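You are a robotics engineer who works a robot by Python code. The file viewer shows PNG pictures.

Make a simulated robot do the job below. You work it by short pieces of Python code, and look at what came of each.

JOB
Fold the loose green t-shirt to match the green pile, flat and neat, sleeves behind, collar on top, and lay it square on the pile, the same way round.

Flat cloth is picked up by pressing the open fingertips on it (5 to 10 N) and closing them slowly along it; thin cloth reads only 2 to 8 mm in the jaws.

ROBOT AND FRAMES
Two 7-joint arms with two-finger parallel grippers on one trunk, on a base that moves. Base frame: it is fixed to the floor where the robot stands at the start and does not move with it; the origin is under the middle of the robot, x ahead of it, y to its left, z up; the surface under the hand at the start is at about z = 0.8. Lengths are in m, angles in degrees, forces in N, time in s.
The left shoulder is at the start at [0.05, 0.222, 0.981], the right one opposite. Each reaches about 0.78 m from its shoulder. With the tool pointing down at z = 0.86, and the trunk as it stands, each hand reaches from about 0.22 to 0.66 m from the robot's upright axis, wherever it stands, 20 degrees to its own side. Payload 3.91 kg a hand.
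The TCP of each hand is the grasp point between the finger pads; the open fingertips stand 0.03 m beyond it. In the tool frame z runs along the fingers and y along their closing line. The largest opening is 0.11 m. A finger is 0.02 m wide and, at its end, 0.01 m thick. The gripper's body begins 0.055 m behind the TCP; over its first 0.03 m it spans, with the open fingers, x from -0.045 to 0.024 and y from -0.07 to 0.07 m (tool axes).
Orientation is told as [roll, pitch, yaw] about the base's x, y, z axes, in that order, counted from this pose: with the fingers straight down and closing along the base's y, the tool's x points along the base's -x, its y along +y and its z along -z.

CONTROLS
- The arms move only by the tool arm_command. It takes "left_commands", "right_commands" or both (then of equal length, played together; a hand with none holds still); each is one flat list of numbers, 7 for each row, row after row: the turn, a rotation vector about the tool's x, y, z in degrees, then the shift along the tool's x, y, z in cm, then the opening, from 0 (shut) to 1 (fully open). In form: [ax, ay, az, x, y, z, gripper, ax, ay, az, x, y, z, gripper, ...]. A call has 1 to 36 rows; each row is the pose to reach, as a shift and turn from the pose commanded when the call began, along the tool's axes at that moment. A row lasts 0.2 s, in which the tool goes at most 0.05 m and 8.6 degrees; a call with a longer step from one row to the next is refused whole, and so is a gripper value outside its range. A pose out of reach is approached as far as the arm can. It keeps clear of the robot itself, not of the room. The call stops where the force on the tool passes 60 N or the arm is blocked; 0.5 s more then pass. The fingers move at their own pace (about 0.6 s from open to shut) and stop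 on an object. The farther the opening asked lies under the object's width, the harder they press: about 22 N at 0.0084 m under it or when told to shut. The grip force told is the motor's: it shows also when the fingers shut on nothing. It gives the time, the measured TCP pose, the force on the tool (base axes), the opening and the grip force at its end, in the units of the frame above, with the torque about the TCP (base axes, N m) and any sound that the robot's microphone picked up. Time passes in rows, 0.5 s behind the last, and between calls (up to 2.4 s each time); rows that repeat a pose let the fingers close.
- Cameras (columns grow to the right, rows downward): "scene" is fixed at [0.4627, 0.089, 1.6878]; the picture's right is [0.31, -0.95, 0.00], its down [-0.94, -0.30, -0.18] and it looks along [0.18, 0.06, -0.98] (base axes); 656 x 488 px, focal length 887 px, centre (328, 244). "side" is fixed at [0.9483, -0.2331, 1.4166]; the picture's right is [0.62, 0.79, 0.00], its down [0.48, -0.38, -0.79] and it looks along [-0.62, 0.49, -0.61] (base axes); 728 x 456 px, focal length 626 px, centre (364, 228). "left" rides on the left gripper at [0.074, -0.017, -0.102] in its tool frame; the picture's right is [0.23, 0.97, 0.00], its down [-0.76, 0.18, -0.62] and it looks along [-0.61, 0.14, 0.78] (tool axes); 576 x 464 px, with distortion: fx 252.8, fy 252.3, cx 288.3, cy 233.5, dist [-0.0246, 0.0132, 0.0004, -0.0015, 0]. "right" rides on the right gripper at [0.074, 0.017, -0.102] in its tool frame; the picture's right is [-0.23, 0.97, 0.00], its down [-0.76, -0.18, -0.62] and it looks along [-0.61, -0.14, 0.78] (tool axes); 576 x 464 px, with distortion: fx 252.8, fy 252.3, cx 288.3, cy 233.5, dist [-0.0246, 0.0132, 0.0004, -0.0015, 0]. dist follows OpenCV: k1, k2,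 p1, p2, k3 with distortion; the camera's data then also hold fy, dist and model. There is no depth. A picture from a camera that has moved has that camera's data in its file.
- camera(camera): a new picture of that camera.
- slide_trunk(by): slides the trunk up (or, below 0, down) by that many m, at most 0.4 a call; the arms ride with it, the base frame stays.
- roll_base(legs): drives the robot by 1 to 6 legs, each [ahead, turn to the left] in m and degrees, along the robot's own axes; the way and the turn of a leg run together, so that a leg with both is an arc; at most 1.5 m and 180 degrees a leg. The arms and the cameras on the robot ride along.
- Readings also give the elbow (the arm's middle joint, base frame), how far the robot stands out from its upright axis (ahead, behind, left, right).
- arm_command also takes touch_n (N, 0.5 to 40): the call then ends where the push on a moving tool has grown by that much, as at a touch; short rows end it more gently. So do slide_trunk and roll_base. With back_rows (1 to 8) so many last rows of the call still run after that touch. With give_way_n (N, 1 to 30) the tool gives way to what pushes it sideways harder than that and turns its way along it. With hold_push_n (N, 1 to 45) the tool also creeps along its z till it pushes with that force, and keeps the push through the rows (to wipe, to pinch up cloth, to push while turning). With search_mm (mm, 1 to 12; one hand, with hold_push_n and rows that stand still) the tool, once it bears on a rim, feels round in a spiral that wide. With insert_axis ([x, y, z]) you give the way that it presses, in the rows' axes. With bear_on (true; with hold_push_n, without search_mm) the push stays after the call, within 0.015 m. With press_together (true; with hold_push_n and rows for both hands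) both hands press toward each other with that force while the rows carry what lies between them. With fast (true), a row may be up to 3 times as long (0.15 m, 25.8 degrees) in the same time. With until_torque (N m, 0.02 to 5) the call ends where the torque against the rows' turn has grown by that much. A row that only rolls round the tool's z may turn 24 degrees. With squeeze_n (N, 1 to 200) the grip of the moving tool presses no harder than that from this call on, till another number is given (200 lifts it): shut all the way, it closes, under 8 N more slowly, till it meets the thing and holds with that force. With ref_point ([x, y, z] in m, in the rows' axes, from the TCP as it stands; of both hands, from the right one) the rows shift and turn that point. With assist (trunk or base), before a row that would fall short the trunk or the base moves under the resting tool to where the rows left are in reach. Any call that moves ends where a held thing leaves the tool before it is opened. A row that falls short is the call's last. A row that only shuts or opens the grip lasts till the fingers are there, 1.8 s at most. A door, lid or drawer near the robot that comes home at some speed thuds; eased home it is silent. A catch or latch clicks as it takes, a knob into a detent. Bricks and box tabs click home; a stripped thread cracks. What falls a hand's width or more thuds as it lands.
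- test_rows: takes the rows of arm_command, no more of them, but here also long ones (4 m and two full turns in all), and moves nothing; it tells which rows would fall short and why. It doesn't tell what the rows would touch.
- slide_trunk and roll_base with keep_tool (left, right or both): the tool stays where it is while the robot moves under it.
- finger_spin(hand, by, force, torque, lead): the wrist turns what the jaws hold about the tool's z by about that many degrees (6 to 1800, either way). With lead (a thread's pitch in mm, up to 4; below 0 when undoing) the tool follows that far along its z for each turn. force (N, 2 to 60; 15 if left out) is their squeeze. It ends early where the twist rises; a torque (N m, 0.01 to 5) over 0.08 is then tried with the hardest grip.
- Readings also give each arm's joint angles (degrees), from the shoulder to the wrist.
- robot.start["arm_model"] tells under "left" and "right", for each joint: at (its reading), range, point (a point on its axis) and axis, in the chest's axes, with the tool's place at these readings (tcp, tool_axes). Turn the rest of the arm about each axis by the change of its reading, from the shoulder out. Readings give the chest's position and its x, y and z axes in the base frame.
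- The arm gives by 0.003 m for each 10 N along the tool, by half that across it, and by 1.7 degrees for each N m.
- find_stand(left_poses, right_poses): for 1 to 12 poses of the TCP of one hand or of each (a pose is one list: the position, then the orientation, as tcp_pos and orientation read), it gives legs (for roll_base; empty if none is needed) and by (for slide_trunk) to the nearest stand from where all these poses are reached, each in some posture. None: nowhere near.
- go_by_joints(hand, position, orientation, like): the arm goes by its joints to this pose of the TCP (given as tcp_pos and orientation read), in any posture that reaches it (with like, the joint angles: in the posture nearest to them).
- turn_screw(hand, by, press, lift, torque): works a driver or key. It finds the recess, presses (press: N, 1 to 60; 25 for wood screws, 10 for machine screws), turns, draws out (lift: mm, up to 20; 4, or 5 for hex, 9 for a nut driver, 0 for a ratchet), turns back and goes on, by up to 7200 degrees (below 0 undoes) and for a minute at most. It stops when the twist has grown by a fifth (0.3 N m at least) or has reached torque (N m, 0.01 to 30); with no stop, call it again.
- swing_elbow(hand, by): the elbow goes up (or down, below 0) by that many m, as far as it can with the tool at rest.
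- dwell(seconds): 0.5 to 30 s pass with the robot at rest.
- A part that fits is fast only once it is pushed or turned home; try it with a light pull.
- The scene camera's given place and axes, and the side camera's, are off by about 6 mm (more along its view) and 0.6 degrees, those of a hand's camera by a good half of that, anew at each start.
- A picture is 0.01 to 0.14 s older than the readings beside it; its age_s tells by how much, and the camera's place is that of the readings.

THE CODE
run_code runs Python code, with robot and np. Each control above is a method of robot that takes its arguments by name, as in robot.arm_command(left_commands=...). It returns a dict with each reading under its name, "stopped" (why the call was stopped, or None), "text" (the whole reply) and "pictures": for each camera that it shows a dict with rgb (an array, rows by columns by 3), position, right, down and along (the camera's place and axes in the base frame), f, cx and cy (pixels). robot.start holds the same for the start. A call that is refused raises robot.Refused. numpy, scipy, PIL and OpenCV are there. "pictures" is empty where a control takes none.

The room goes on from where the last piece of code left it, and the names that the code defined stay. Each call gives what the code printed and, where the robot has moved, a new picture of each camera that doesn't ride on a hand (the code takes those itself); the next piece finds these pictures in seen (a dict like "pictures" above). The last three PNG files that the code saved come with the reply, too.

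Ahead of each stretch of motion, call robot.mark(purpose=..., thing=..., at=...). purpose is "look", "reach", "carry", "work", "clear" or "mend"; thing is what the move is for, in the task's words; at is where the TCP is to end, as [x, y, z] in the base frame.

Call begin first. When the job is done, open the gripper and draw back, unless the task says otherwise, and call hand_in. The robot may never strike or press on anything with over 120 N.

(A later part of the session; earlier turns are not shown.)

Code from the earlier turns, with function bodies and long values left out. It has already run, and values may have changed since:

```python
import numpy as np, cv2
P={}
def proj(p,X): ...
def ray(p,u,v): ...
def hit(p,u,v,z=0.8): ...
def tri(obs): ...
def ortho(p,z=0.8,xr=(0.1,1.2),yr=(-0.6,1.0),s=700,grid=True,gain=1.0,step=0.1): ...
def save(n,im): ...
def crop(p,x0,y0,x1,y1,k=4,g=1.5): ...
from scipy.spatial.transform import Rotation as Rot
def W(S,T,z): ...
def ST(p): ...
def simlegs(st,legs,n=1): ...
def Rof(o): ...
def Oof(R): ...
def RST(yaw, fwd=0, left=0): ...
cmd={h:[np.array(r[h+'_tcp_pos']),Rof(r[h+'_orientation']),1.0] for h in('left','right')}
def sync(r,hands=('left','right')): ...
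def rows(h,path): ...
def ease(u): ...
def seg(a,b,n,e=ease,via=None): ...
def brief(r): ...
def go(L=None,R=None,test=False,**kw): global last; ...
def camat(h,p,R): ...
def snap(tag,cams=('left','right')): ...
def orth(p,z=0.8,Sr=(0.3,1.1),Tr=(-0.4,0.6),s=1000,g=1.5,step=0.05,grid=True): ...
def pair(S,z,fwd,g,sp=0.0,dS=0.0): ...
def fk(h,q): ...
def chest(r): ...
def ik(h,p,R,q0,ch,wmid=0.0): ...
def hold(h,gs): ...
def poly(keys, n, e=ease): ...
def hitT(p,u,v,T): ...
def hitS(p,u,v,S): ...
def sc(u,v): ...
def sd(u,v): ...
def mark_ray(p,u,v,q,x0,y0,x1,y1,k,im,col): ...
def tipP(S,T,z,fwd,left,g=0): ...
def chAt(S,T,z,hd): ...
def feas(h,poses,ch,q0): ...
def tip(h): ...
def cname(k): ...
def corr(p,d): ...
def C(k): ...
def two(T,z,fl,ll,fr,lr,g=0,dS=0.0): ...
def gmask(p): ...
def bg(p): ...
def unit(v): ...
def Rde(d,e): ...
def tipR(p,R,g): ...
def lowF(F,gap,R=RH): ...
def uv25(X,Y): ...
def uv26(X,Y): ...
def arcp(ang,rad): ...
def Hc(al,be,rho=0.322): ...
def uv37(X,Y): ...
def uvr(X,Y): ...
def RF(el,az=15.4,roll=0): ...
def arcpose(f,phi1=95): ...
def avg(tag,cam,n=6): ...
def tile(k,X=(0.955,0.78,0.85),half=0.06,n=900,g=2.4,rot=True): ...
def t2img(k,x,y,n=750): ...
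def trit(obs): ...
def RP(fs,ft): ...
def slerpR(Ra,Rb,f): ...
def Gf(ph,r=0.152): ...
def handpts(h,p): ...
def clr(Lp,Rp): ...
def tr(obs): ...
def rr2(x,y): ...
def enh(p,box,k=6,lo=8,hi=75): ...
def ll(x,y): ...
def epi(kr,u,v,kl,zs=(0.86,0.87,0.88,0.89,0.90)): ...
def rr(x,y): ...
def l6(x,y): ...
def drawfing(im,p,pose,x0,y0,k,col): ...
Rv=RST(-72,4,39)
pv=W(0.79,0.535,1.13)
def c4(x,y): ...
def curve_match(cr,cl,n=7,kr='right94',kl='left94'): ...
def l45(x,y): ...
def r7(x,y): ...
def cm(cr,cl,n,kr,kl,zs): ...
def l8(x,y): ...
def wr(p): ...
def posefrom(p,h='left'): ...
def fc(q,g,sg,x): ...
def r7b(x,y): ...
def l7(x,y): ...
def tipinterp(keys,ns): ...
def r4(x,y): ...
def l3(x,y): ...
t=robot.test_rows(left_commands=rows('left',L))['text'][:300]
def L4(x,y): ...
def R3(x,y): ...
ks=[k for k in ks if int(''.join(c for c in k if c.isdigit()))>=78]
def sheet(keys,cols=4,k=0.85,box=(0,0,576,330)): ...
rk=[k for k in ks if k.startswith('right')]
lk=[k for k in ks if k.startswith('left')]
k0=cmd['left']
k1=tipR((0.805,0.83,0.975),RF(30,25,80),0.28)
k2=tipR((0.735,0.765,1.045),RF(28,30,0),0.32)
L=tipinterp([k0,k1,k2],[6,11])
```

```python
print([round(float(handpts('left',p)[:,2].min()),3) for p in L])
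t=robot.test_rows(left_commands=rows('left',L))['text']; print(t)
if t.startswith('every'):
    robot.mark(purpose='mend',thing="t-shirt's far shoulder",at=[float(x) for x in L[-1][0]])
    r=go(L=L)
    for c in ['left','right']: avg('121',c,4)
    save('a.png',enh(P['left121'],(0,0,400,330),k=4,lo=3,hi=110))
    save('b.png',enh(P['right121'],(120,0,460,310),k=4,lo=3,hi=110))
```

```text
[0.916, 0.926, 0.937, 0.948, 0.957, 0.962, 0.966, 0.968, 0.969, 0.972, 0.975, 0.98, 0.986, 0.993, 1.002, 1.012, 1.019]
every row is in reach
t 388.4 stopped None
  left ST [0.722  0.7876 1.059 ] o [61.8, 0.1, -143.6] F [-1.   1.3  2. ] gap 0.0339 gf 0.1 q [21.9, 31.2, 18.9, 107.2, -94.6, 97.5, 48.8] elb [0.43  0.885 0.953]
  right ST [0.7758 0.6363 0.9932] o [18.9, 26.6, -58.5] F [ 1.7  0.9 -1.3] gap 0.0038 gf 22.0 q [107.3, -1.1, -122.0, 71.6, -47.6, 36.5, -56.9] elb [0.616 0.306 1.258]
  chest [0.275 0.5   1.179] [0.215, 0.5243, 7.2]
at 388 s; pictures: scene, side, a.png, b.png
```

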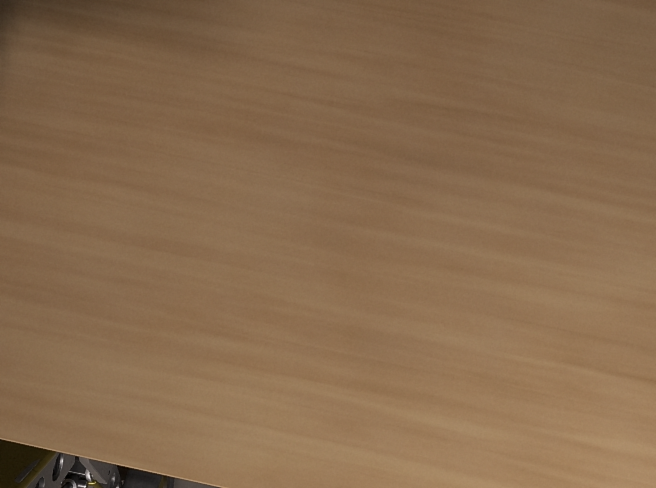

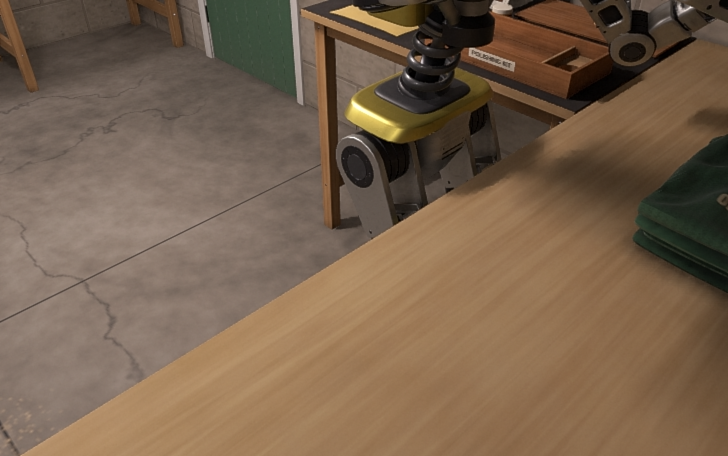

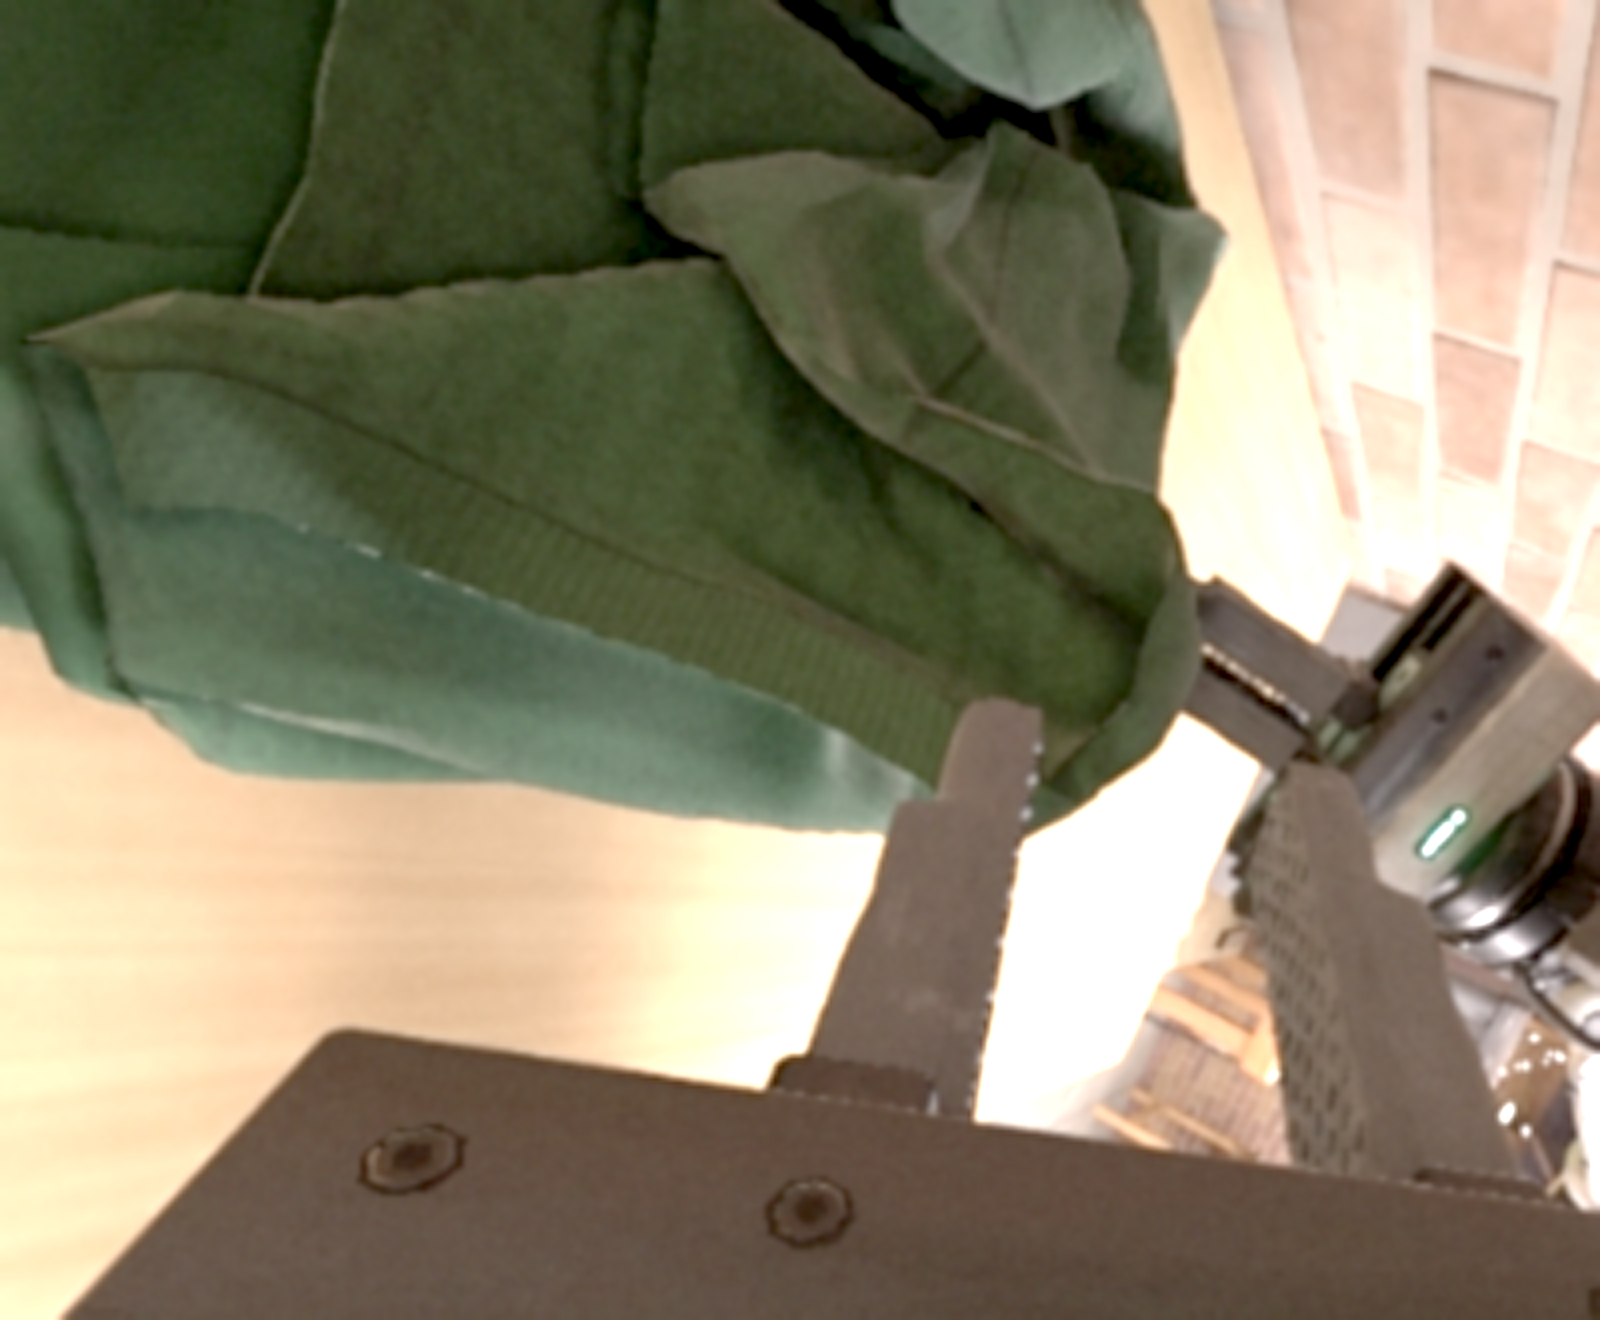

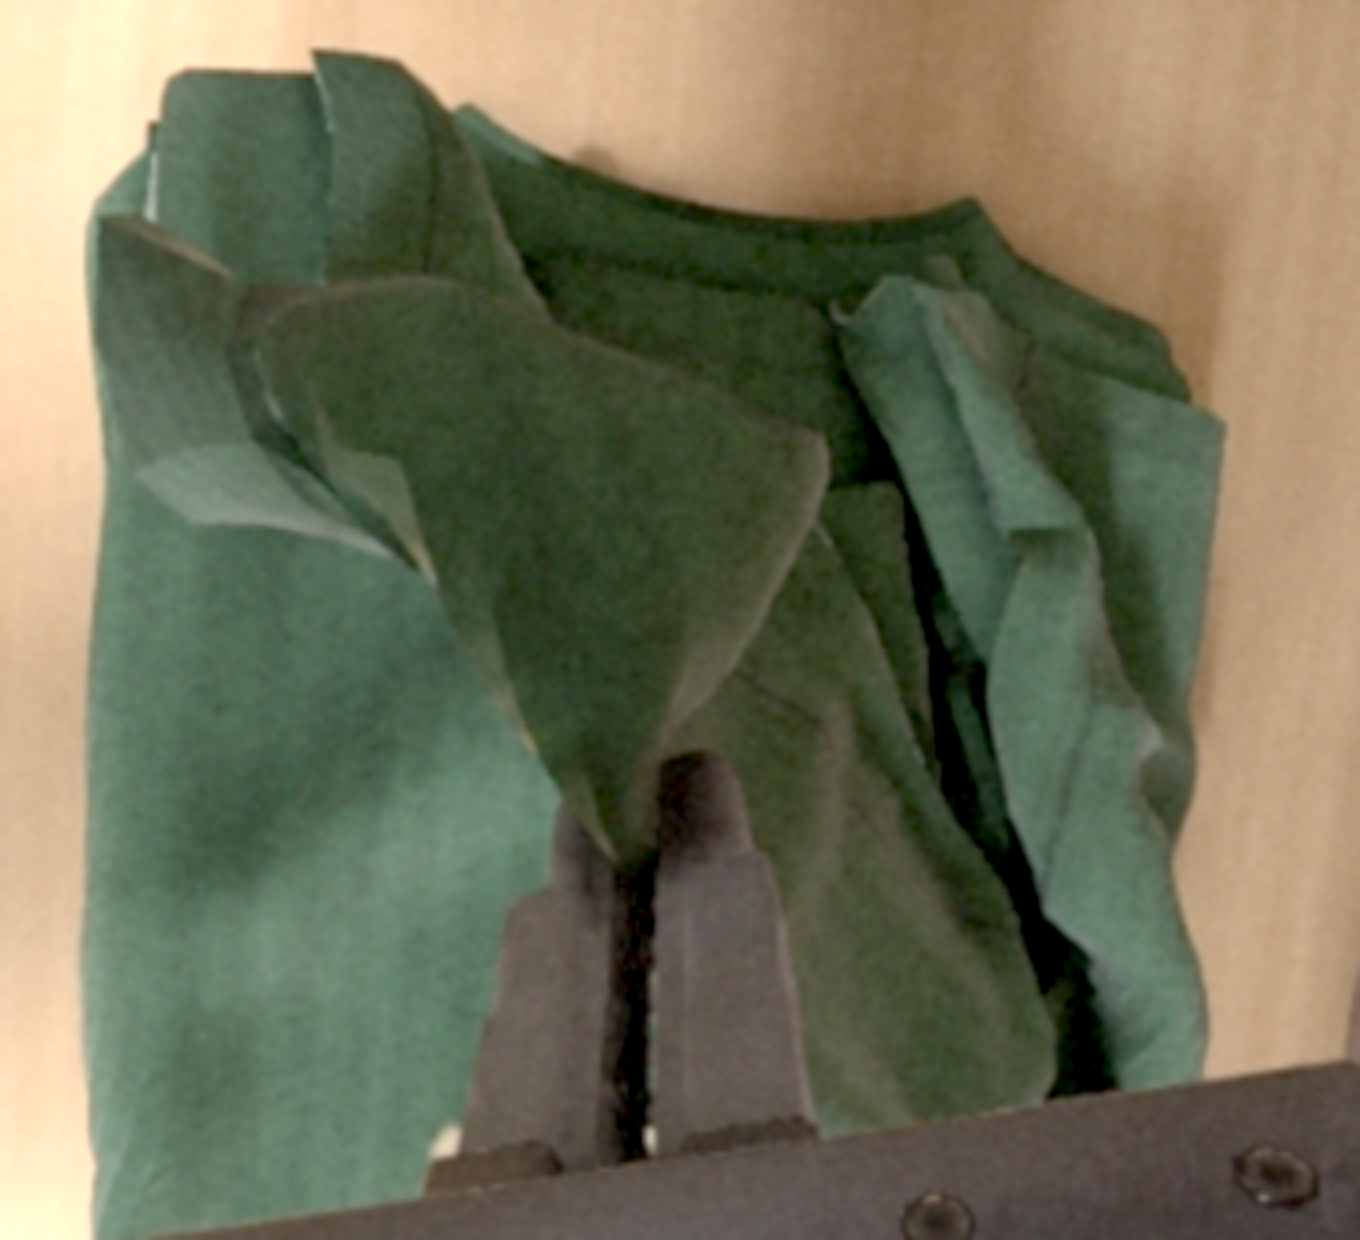

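```python
def L4(x,y): return (x/4,y/4)
def R4(x,y): return (120+x/4+4,y/4-5)
crv=[R4(*q) for q in [(825,440),(700,390),(560,330),(450,280),(330,285),(250,300),(100,215)]]
im=enh(P['left121'],(200,80,340,240),k=10,lo=3,hi=110).copy()
for i,(u,v) in enumerate(crv):
    zs=np.arange(0.96,1.041,0.01)
    X=np.array([hit(P['right121'],u,v,z) for z in zs]); q=(proj(P['left121'],X)-[200,80])*10
    cv2.polylines(im,[q.astype(np.int32)],False,(255,255,0),1)
    for z,qq in zip(zs,q): cv2.circle(im,tuple(int(a) for a in qq),3,(255,0,0) if abs(z-1)<1e-3 else (255,255,0),-1)
    cv2.putText(im,str(i),tuple(int(a) for a in q[0]),0,0.8,(255,255,255),2)
    print(i,np.round(ST(X[4]),3),np.round(ST(X[5]),3))
save('a.png',im)
save('b.png',np.hstack([enh(P[k],(160,60,360,260),k=4.8,lo=3,hi=110) for k in ['left86','left87']]))
```

```text
0 [0.789 0.694 1.   ] [0.786 0.69  1.01 ]
1 [0.773 0.698 1.   ] [0.772 0.693 1.01 ]
2 [0.757 0.701 1.   ] [0.757 0.697 1.01 ]
3 [0.745 0.704 1.   ] [0.746 0.7   1.01 ]
4 [0.733 0.702 1.   ] [0.734 0.697 1.01 ]
5 [0.725 0.699 1.   ] [0.727 0.695 1.01 ]
6 [0.71  0.705 1.   ] [0.714 0.7   1.01 ]
at 388 s; pictures: a.png, b.png
```

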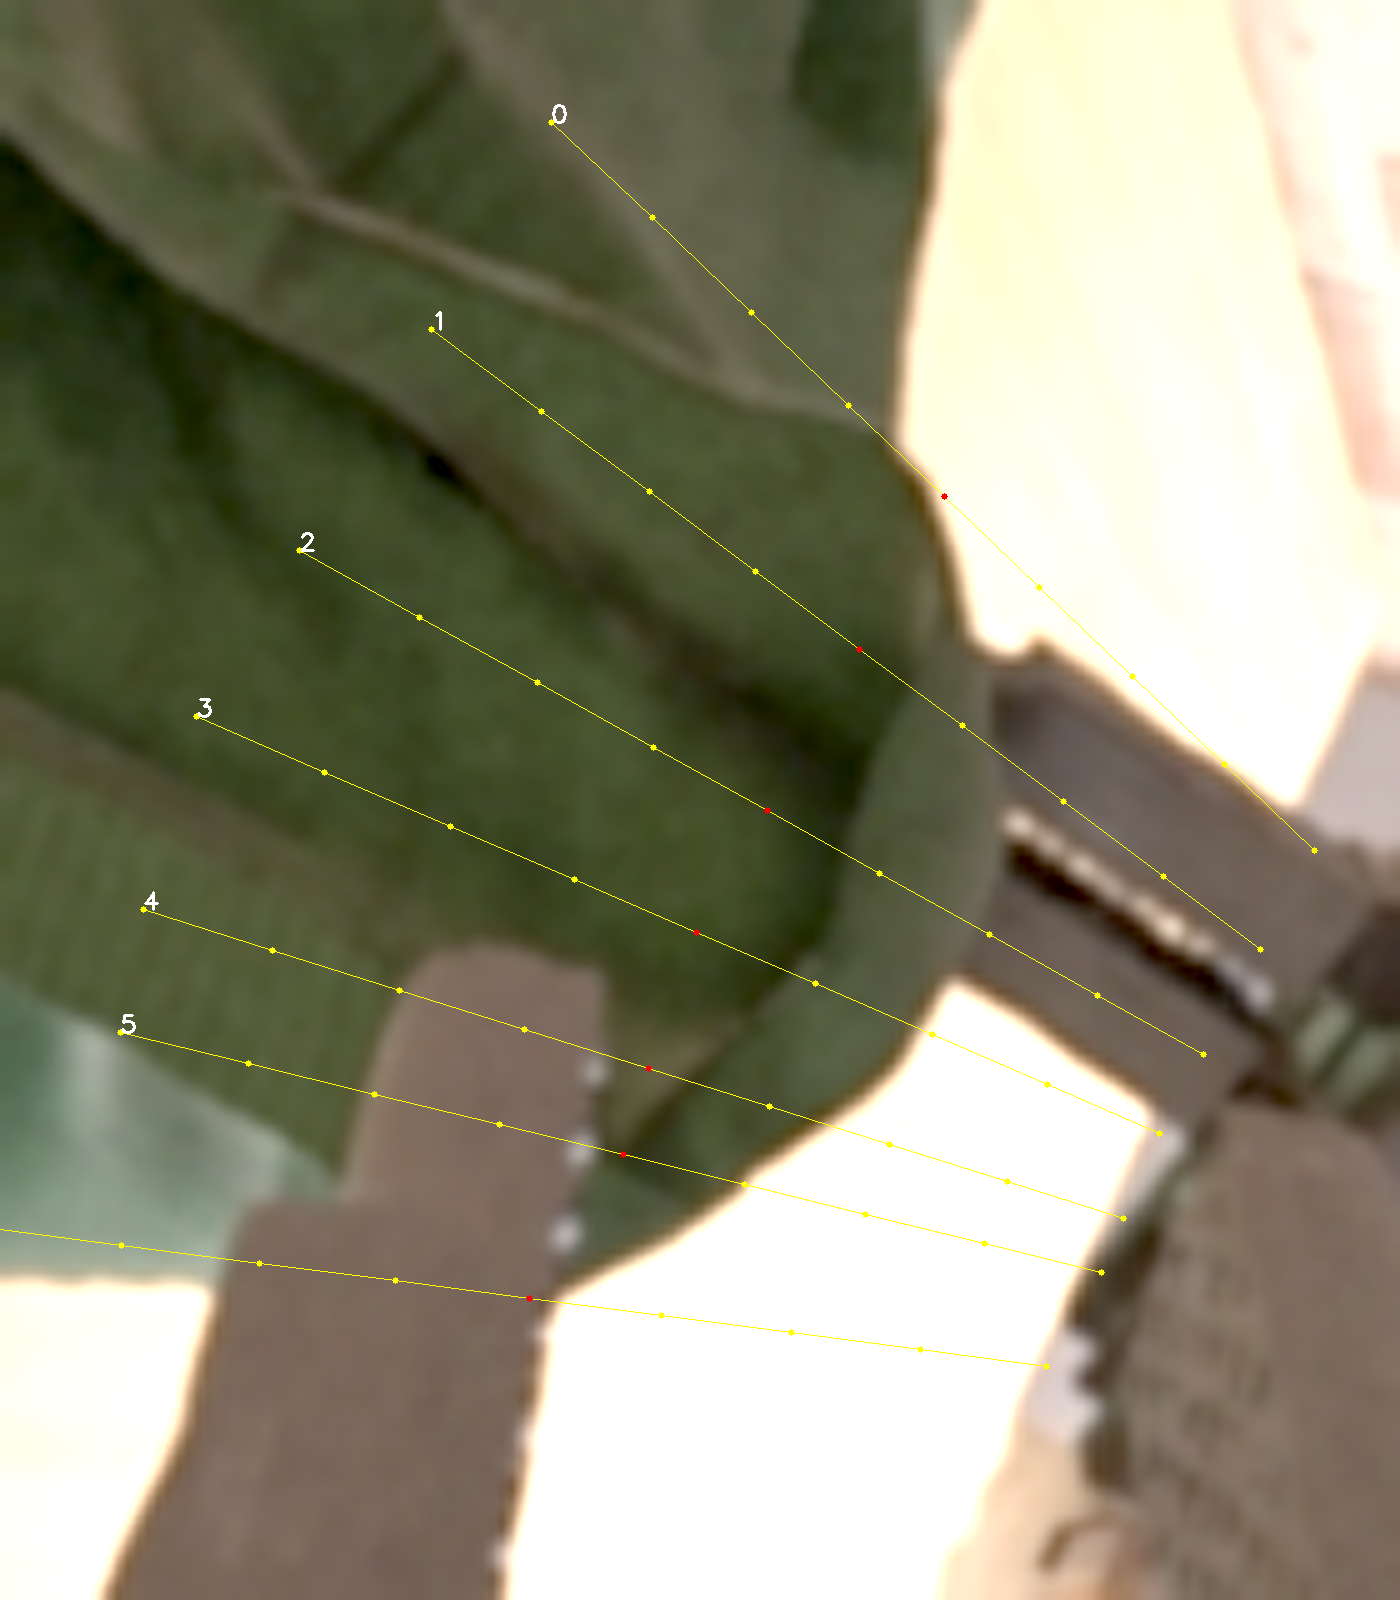

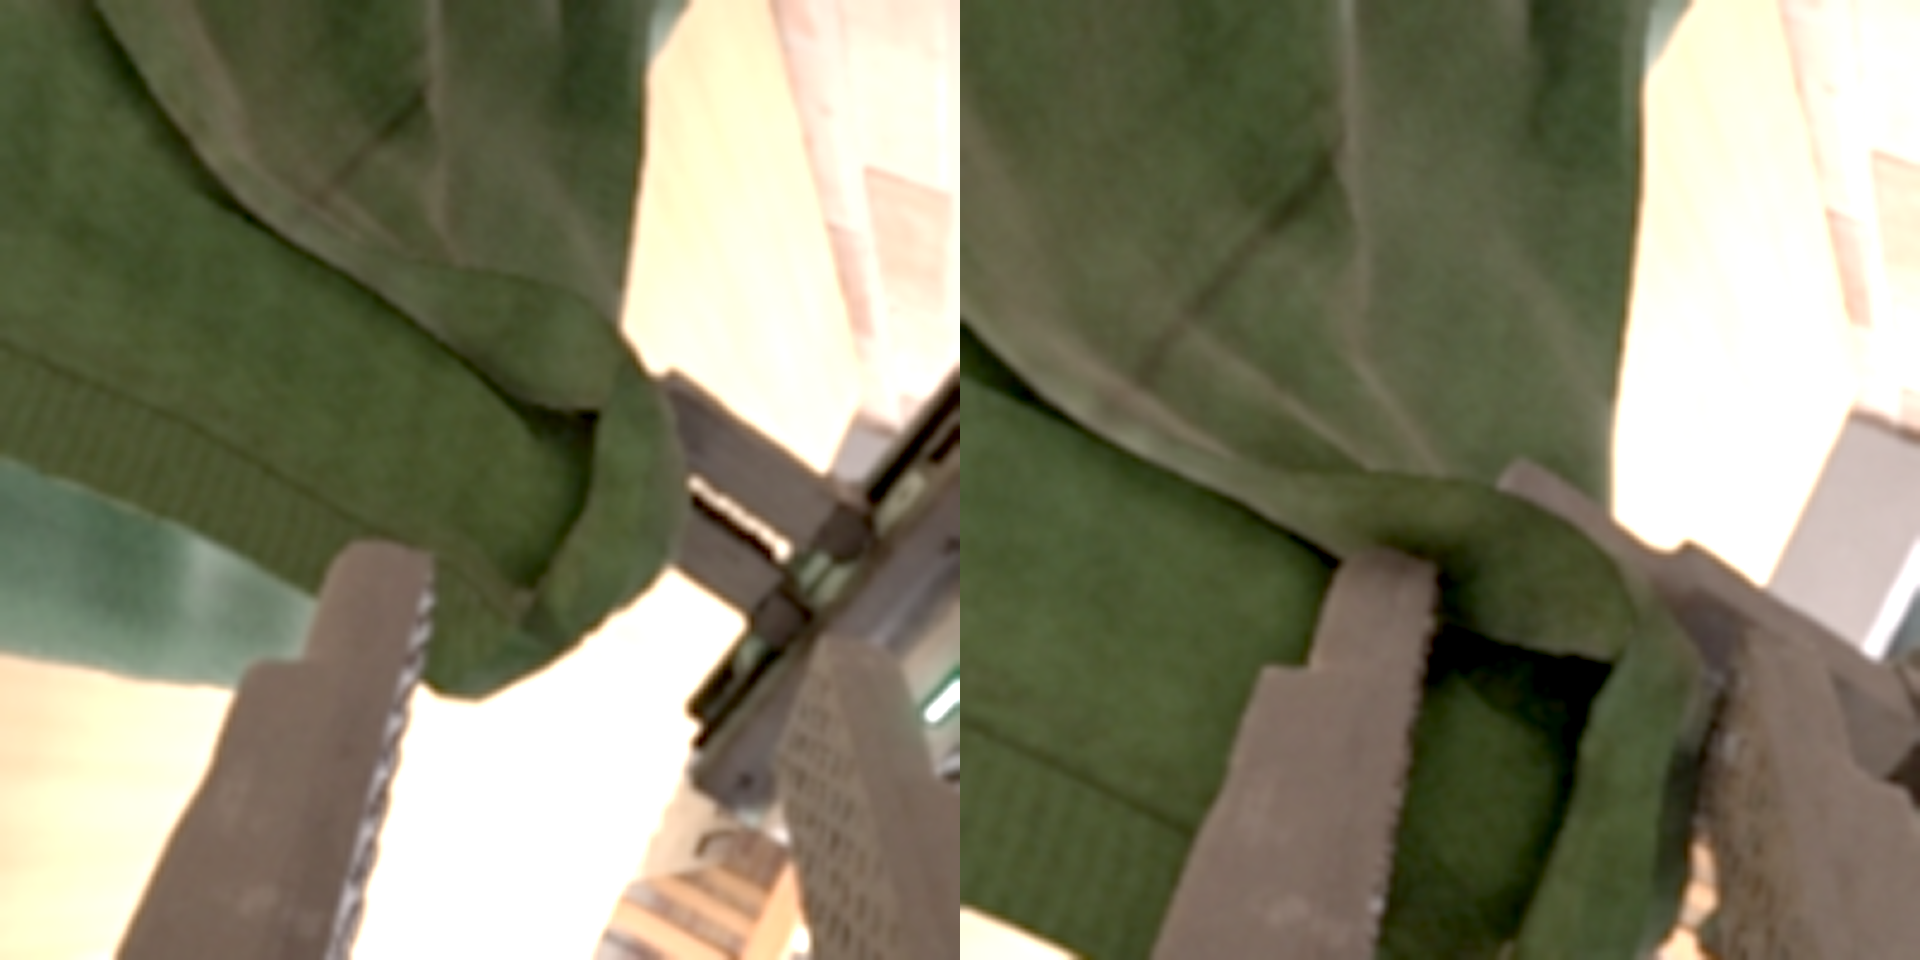

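```python
def pose_of(p,h='left'):
    Rs=Rof(robot.start[h+'_orientation'])
    M0=np.stack([P[h][k] for k in('right','down','along')],1); M=np.stack([p[k] for k in('right','down','along')],1)
    R=M@np.linalg.inv(M0)@Rs
    sg=-1 if h=='left' else 1
    pos=p['position']-R@np.array([0.074,0.017*sg,-0.102])
    return pos,R
for k in ['left87','left88','left89','left90','left91','left92','left93','left121']:
    pos,R=pose_of(P[k]); d=ST(R[:,2])
    print(k,np.round(ST(pos+0.03*R[:,2]),4),'el',round(np.degrees(np.arcsin(-d[2])),1),'az',round(np.degrees(np.arctan2(d[0],-d[1])),1))
G=(0.771,0.683,1.001)
kG=tipR(G,RF(28,28,0),0.32)
L=seg(cmd['left'],kG,6)
print([wr(p) for p in L]); print(clr(L,[cmd['right']]*len(L)))
print(robot.test_rows(left_commands=rows('left',L))['text'])
im=enh(P['right121'],(180,40,380,260),k=6,lo=3,hi=110).copy(); drawfing(im,P['right121'],kG,184,35,6,(255,0,0)); save('a.png',im)
im=enh(P['left121'],(200,80,340,240),k=8,lo=3,hi=110).copy(); drawfing(im,P['left121'],kG,200,80,8,(255,0,0)); save('b.png',im)
```

```text
left87 [0.7708 0.6806 0.9956] el 28.7 az 28.5
left88 [0.7726 0.6777 0.9966] el 28.7 az 28.5
left89 [0.7729 0.6779 0.9966] el 28.6 az 28.0
left90 [0.7727 0.678  0.9963] el 28.7 az 28.0
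left91 [0.8707 0.7741 0.922 ] el 28.6 az 34.4
left92 [0.944  0.7881 0.901 ] el 28.3 az 37.2
left93 [0.9377 0.7853 0.8801] el 25.8 az 37.1
left121 [0.7354 0.7636 1.0425] el 28.2 az 30.3
[0.378, 0.377, 0.378, 0.379, 0.382, 0.384]
[0.088, 0.083, 0.079, 0.06, 0.044, 0.032]
every row is in reach
at 388 s; pictures: scene, side, a.png, b.png
```

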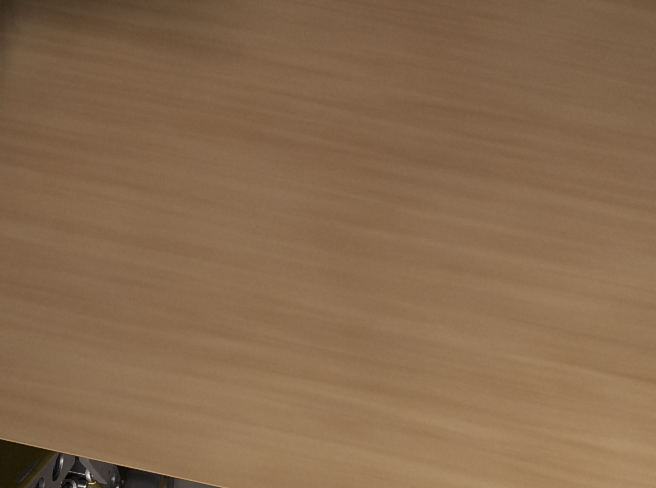

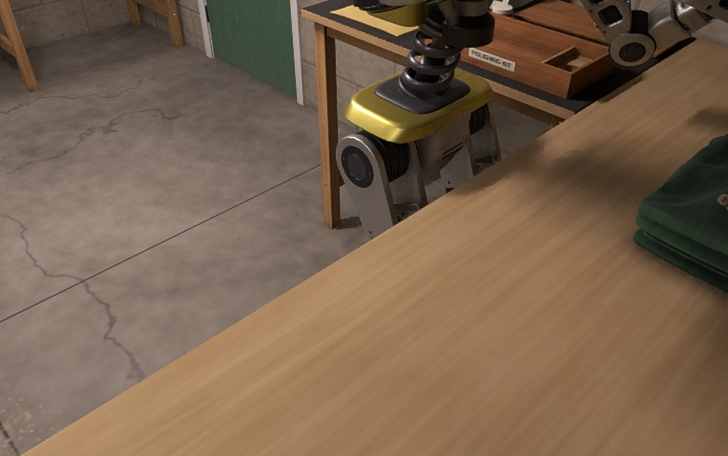

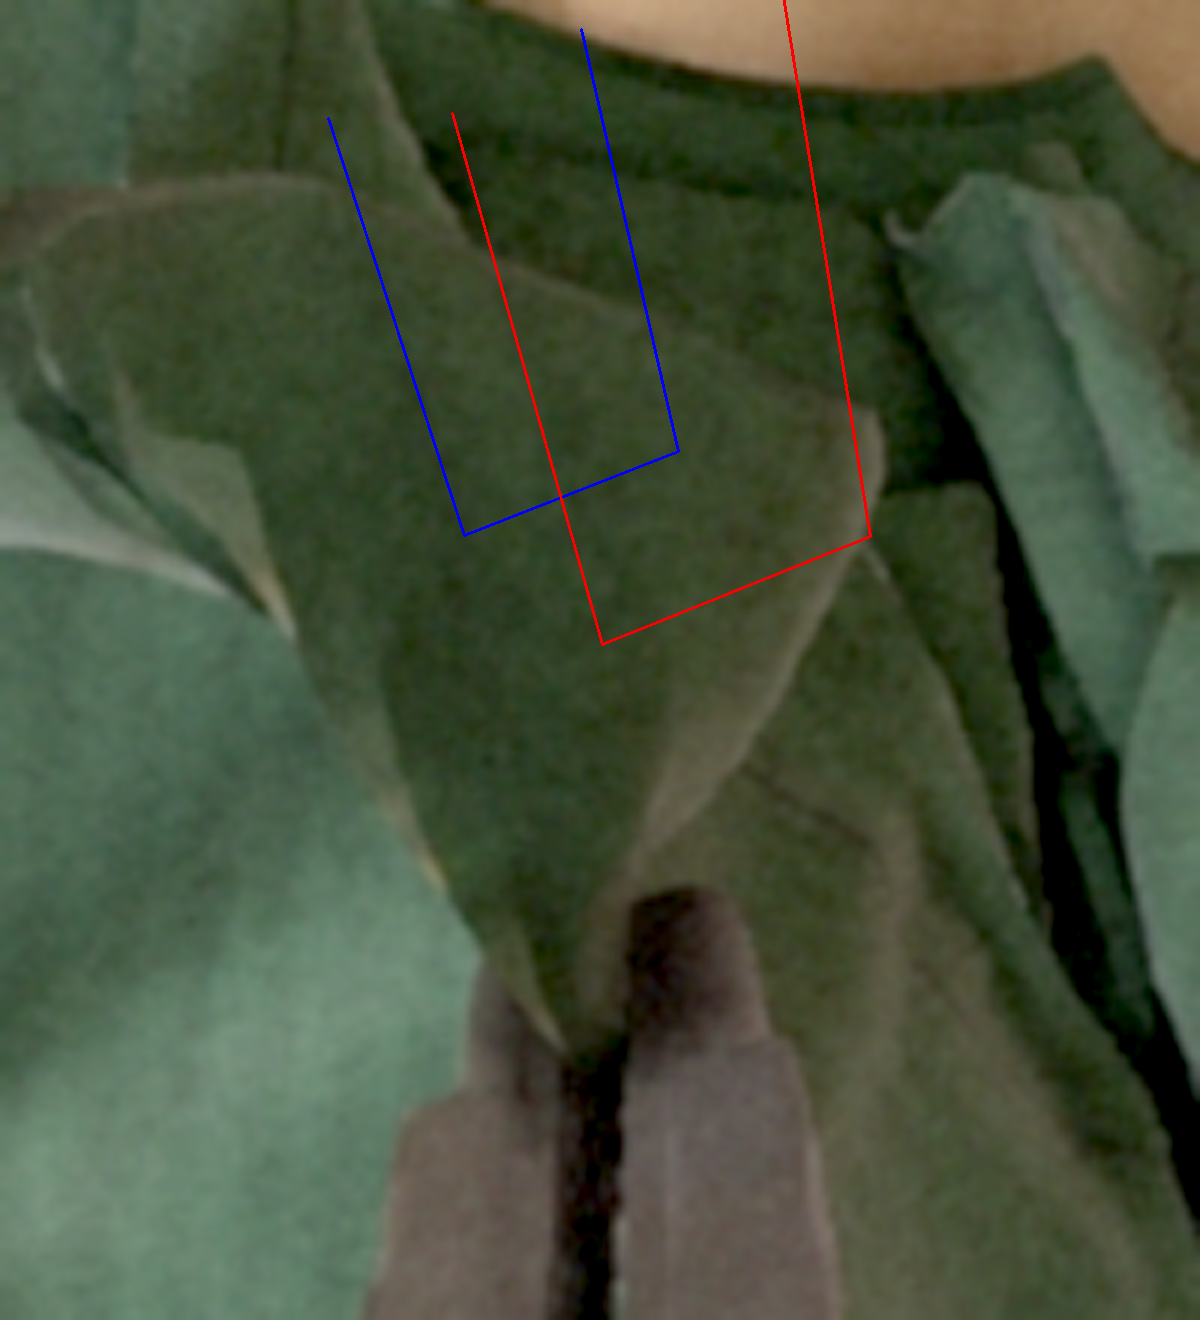

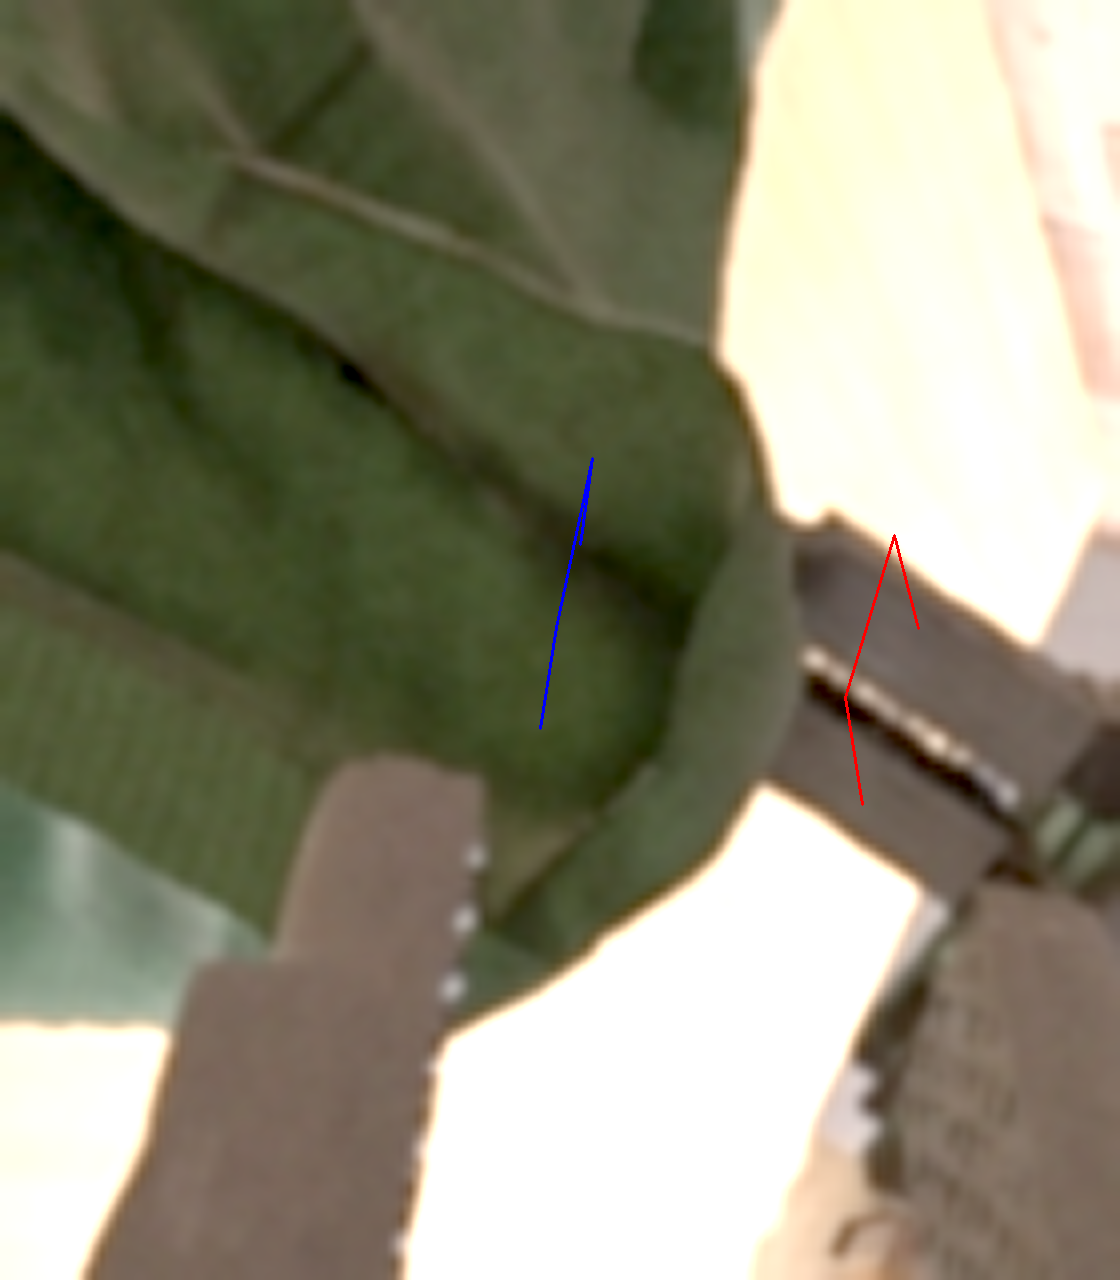

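```python
G=(0.773,0.680,1.001)
kG=tipR(G,RF(28,28,0),0.32)
L=seg(cmd['left'],kG,6)
print(clr(L,[cmd['right']]*len(L)))
t=robot.test_rows(left_commands=rows('left',L))['text']; print(t)
if t.startswith('every'):
    robot.mark(purpose='mend',thing="t-shirt's far shoulder",at=[float(x) for x in L[-1][0]])
    r=go(L=L)
    for c in ['left','right']: avg('122',c,4)
    save('a.png',np.hstack([enh(P['left122'],(160,60,360,260),k=4.8,lo=3,hi=110),enh(P['right122'],(170,20,370,220),k=4.8,lo=3,hi=110)]))
```

```text
[0.087, 0.082, 0.077, 0.057, 0.041, 0.029]
every row is in reach
t 390.0 stopped None
  left ST [0.7606 0.7035 1.0147] o [61.8, 0.1, -145.7] F [-1.1  2.4  2.6] gap 0.0339 gf 0.0 q [23.5, 22.6, 5.7, 104.8, -105.1, 88.9, 46.7] elb [0.448 0.842 0.936]
  right ST [0.7757 0.6364 0.9932] o [18.9, 26.6, -58.5] F [ 1.7  0.8 -1.3] gap 0.0038 gf 22.0 q [107.2, -1.1, -122.0, 71.6, -47.6, 36.5, -56.9] elb [0.616 0.306 1.258]
  chest [0.275 0.5   1.18 ] [0.215, 0.5243, 7.3]
at 390 s; pictures: scene, side, a.png
```

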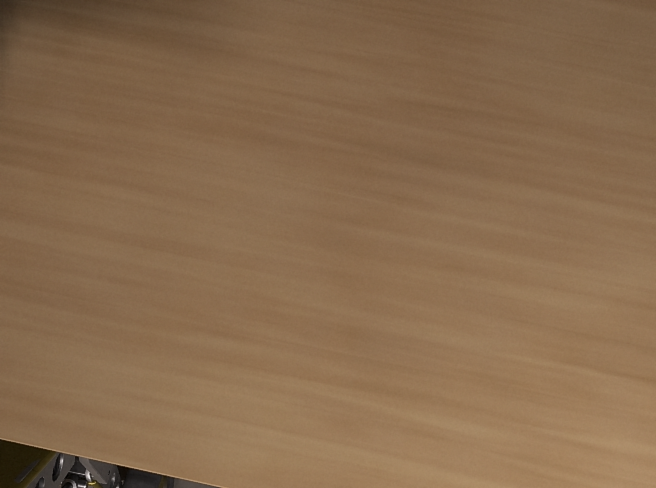

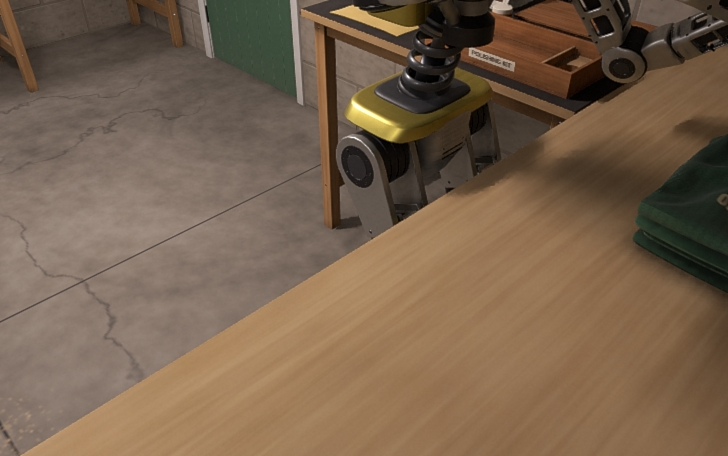

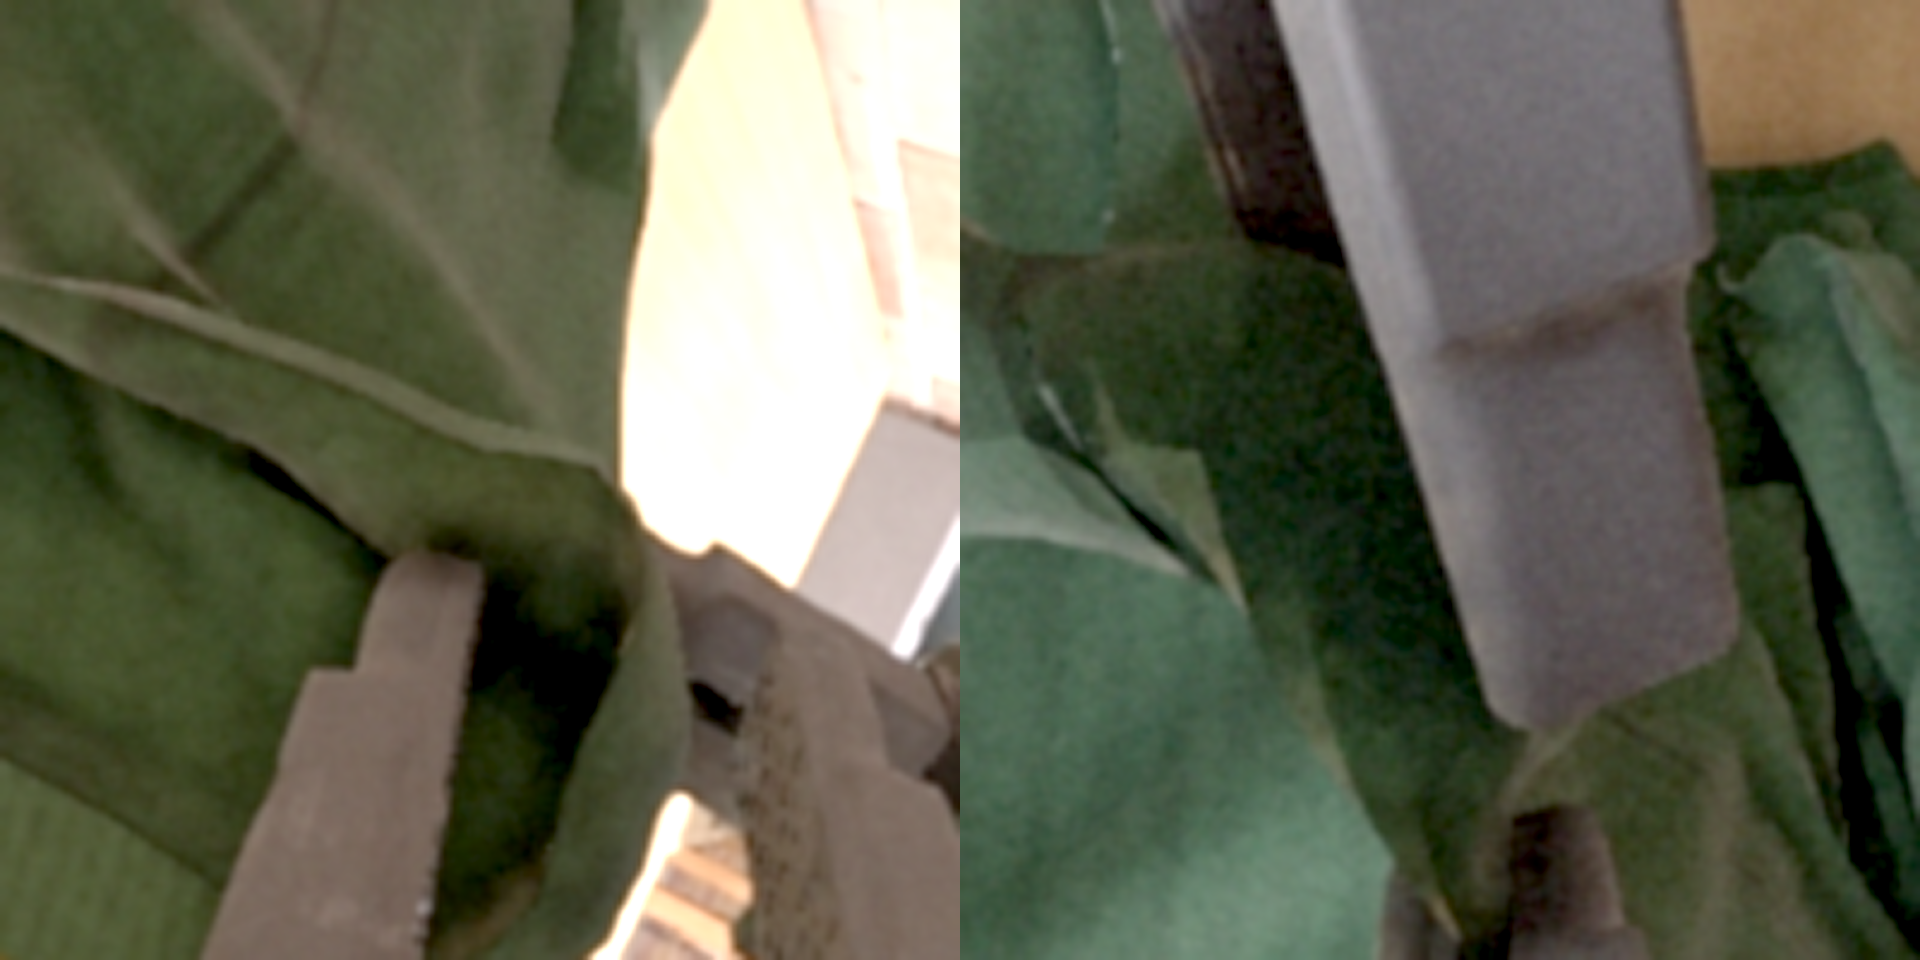

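```python
k=[cmd['left'][0],cmd['left'][1],0.0]
robot.mark(purpose='mend',thing="t-shirt's far shoulder",at=[float(x) for x in k[0]])
r=go(L=[k])
for c in ['left','right']: avg('123',c,4)
save('a.png',np.hstack([enh(P['left123'],(160,60,360,260),k=4.8,lo=3,hi=110),enh(P['right123'],(170,20,370,220),k=4.8,lo=3,hi=110)]))
Rr=cmd['right'][1]; p0=cmd['right'][0]
ka=[p0,Rr,0.2]; kb=[p0-0.045*Rr[:,2],Rr,0.2]
kc=[W(0.775,0.565,1.08),slerpR(Rr,Rv,0.5),0.5]; kd=[pv,Rv,1.0]
print(np.degrees(np.linalg.norm(Rot.from_matrix(Rr.T@Rv).as_rotvec())))
Rp=[ka]+seg(ka,kb,3,e=lambda u:u)+poly([kb,kc,kd],8)
print(clr([cmd['left']]*len(Rp),Rp)); print(robot.test_rows(right_commands=rows('right',Rp))['text'])
```

```text
t 390.6 stopped None
  left ST [0.7606 0.7034 1.0147] o [61.8, 0.1, -145.7] F [-1.   2.2  2.7] gap 0.0024 gf 21.9 q [23.5, 22.6, 5.7, 104.8, -105.1, 88.8, 46.7] elb [0.448 0.842 0.936]
  right ST [0.7758 0.6363 0.9931] o [18.9, 26.6, -58.5] F [ 1.5  1.1 -1.4] gap 0.0038 gf 21.8 q [107.2, -1.1, -122.0, 71.6, -47.6, 36.5, -56.9] elb [0.616 0.306 1.258]
  chest [0.275 0.5   1.18 ] [0.215, 0.5243, 7.2]
9.206498923467652
[0.03, 0.03, 0.029, 0.033, 0.042, 0.056, 0.074, 0.094, 0.111, 0.128, 0.142, 0.148]
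every row is in reach
at 391 s; pictures: scene, side, a.png
```

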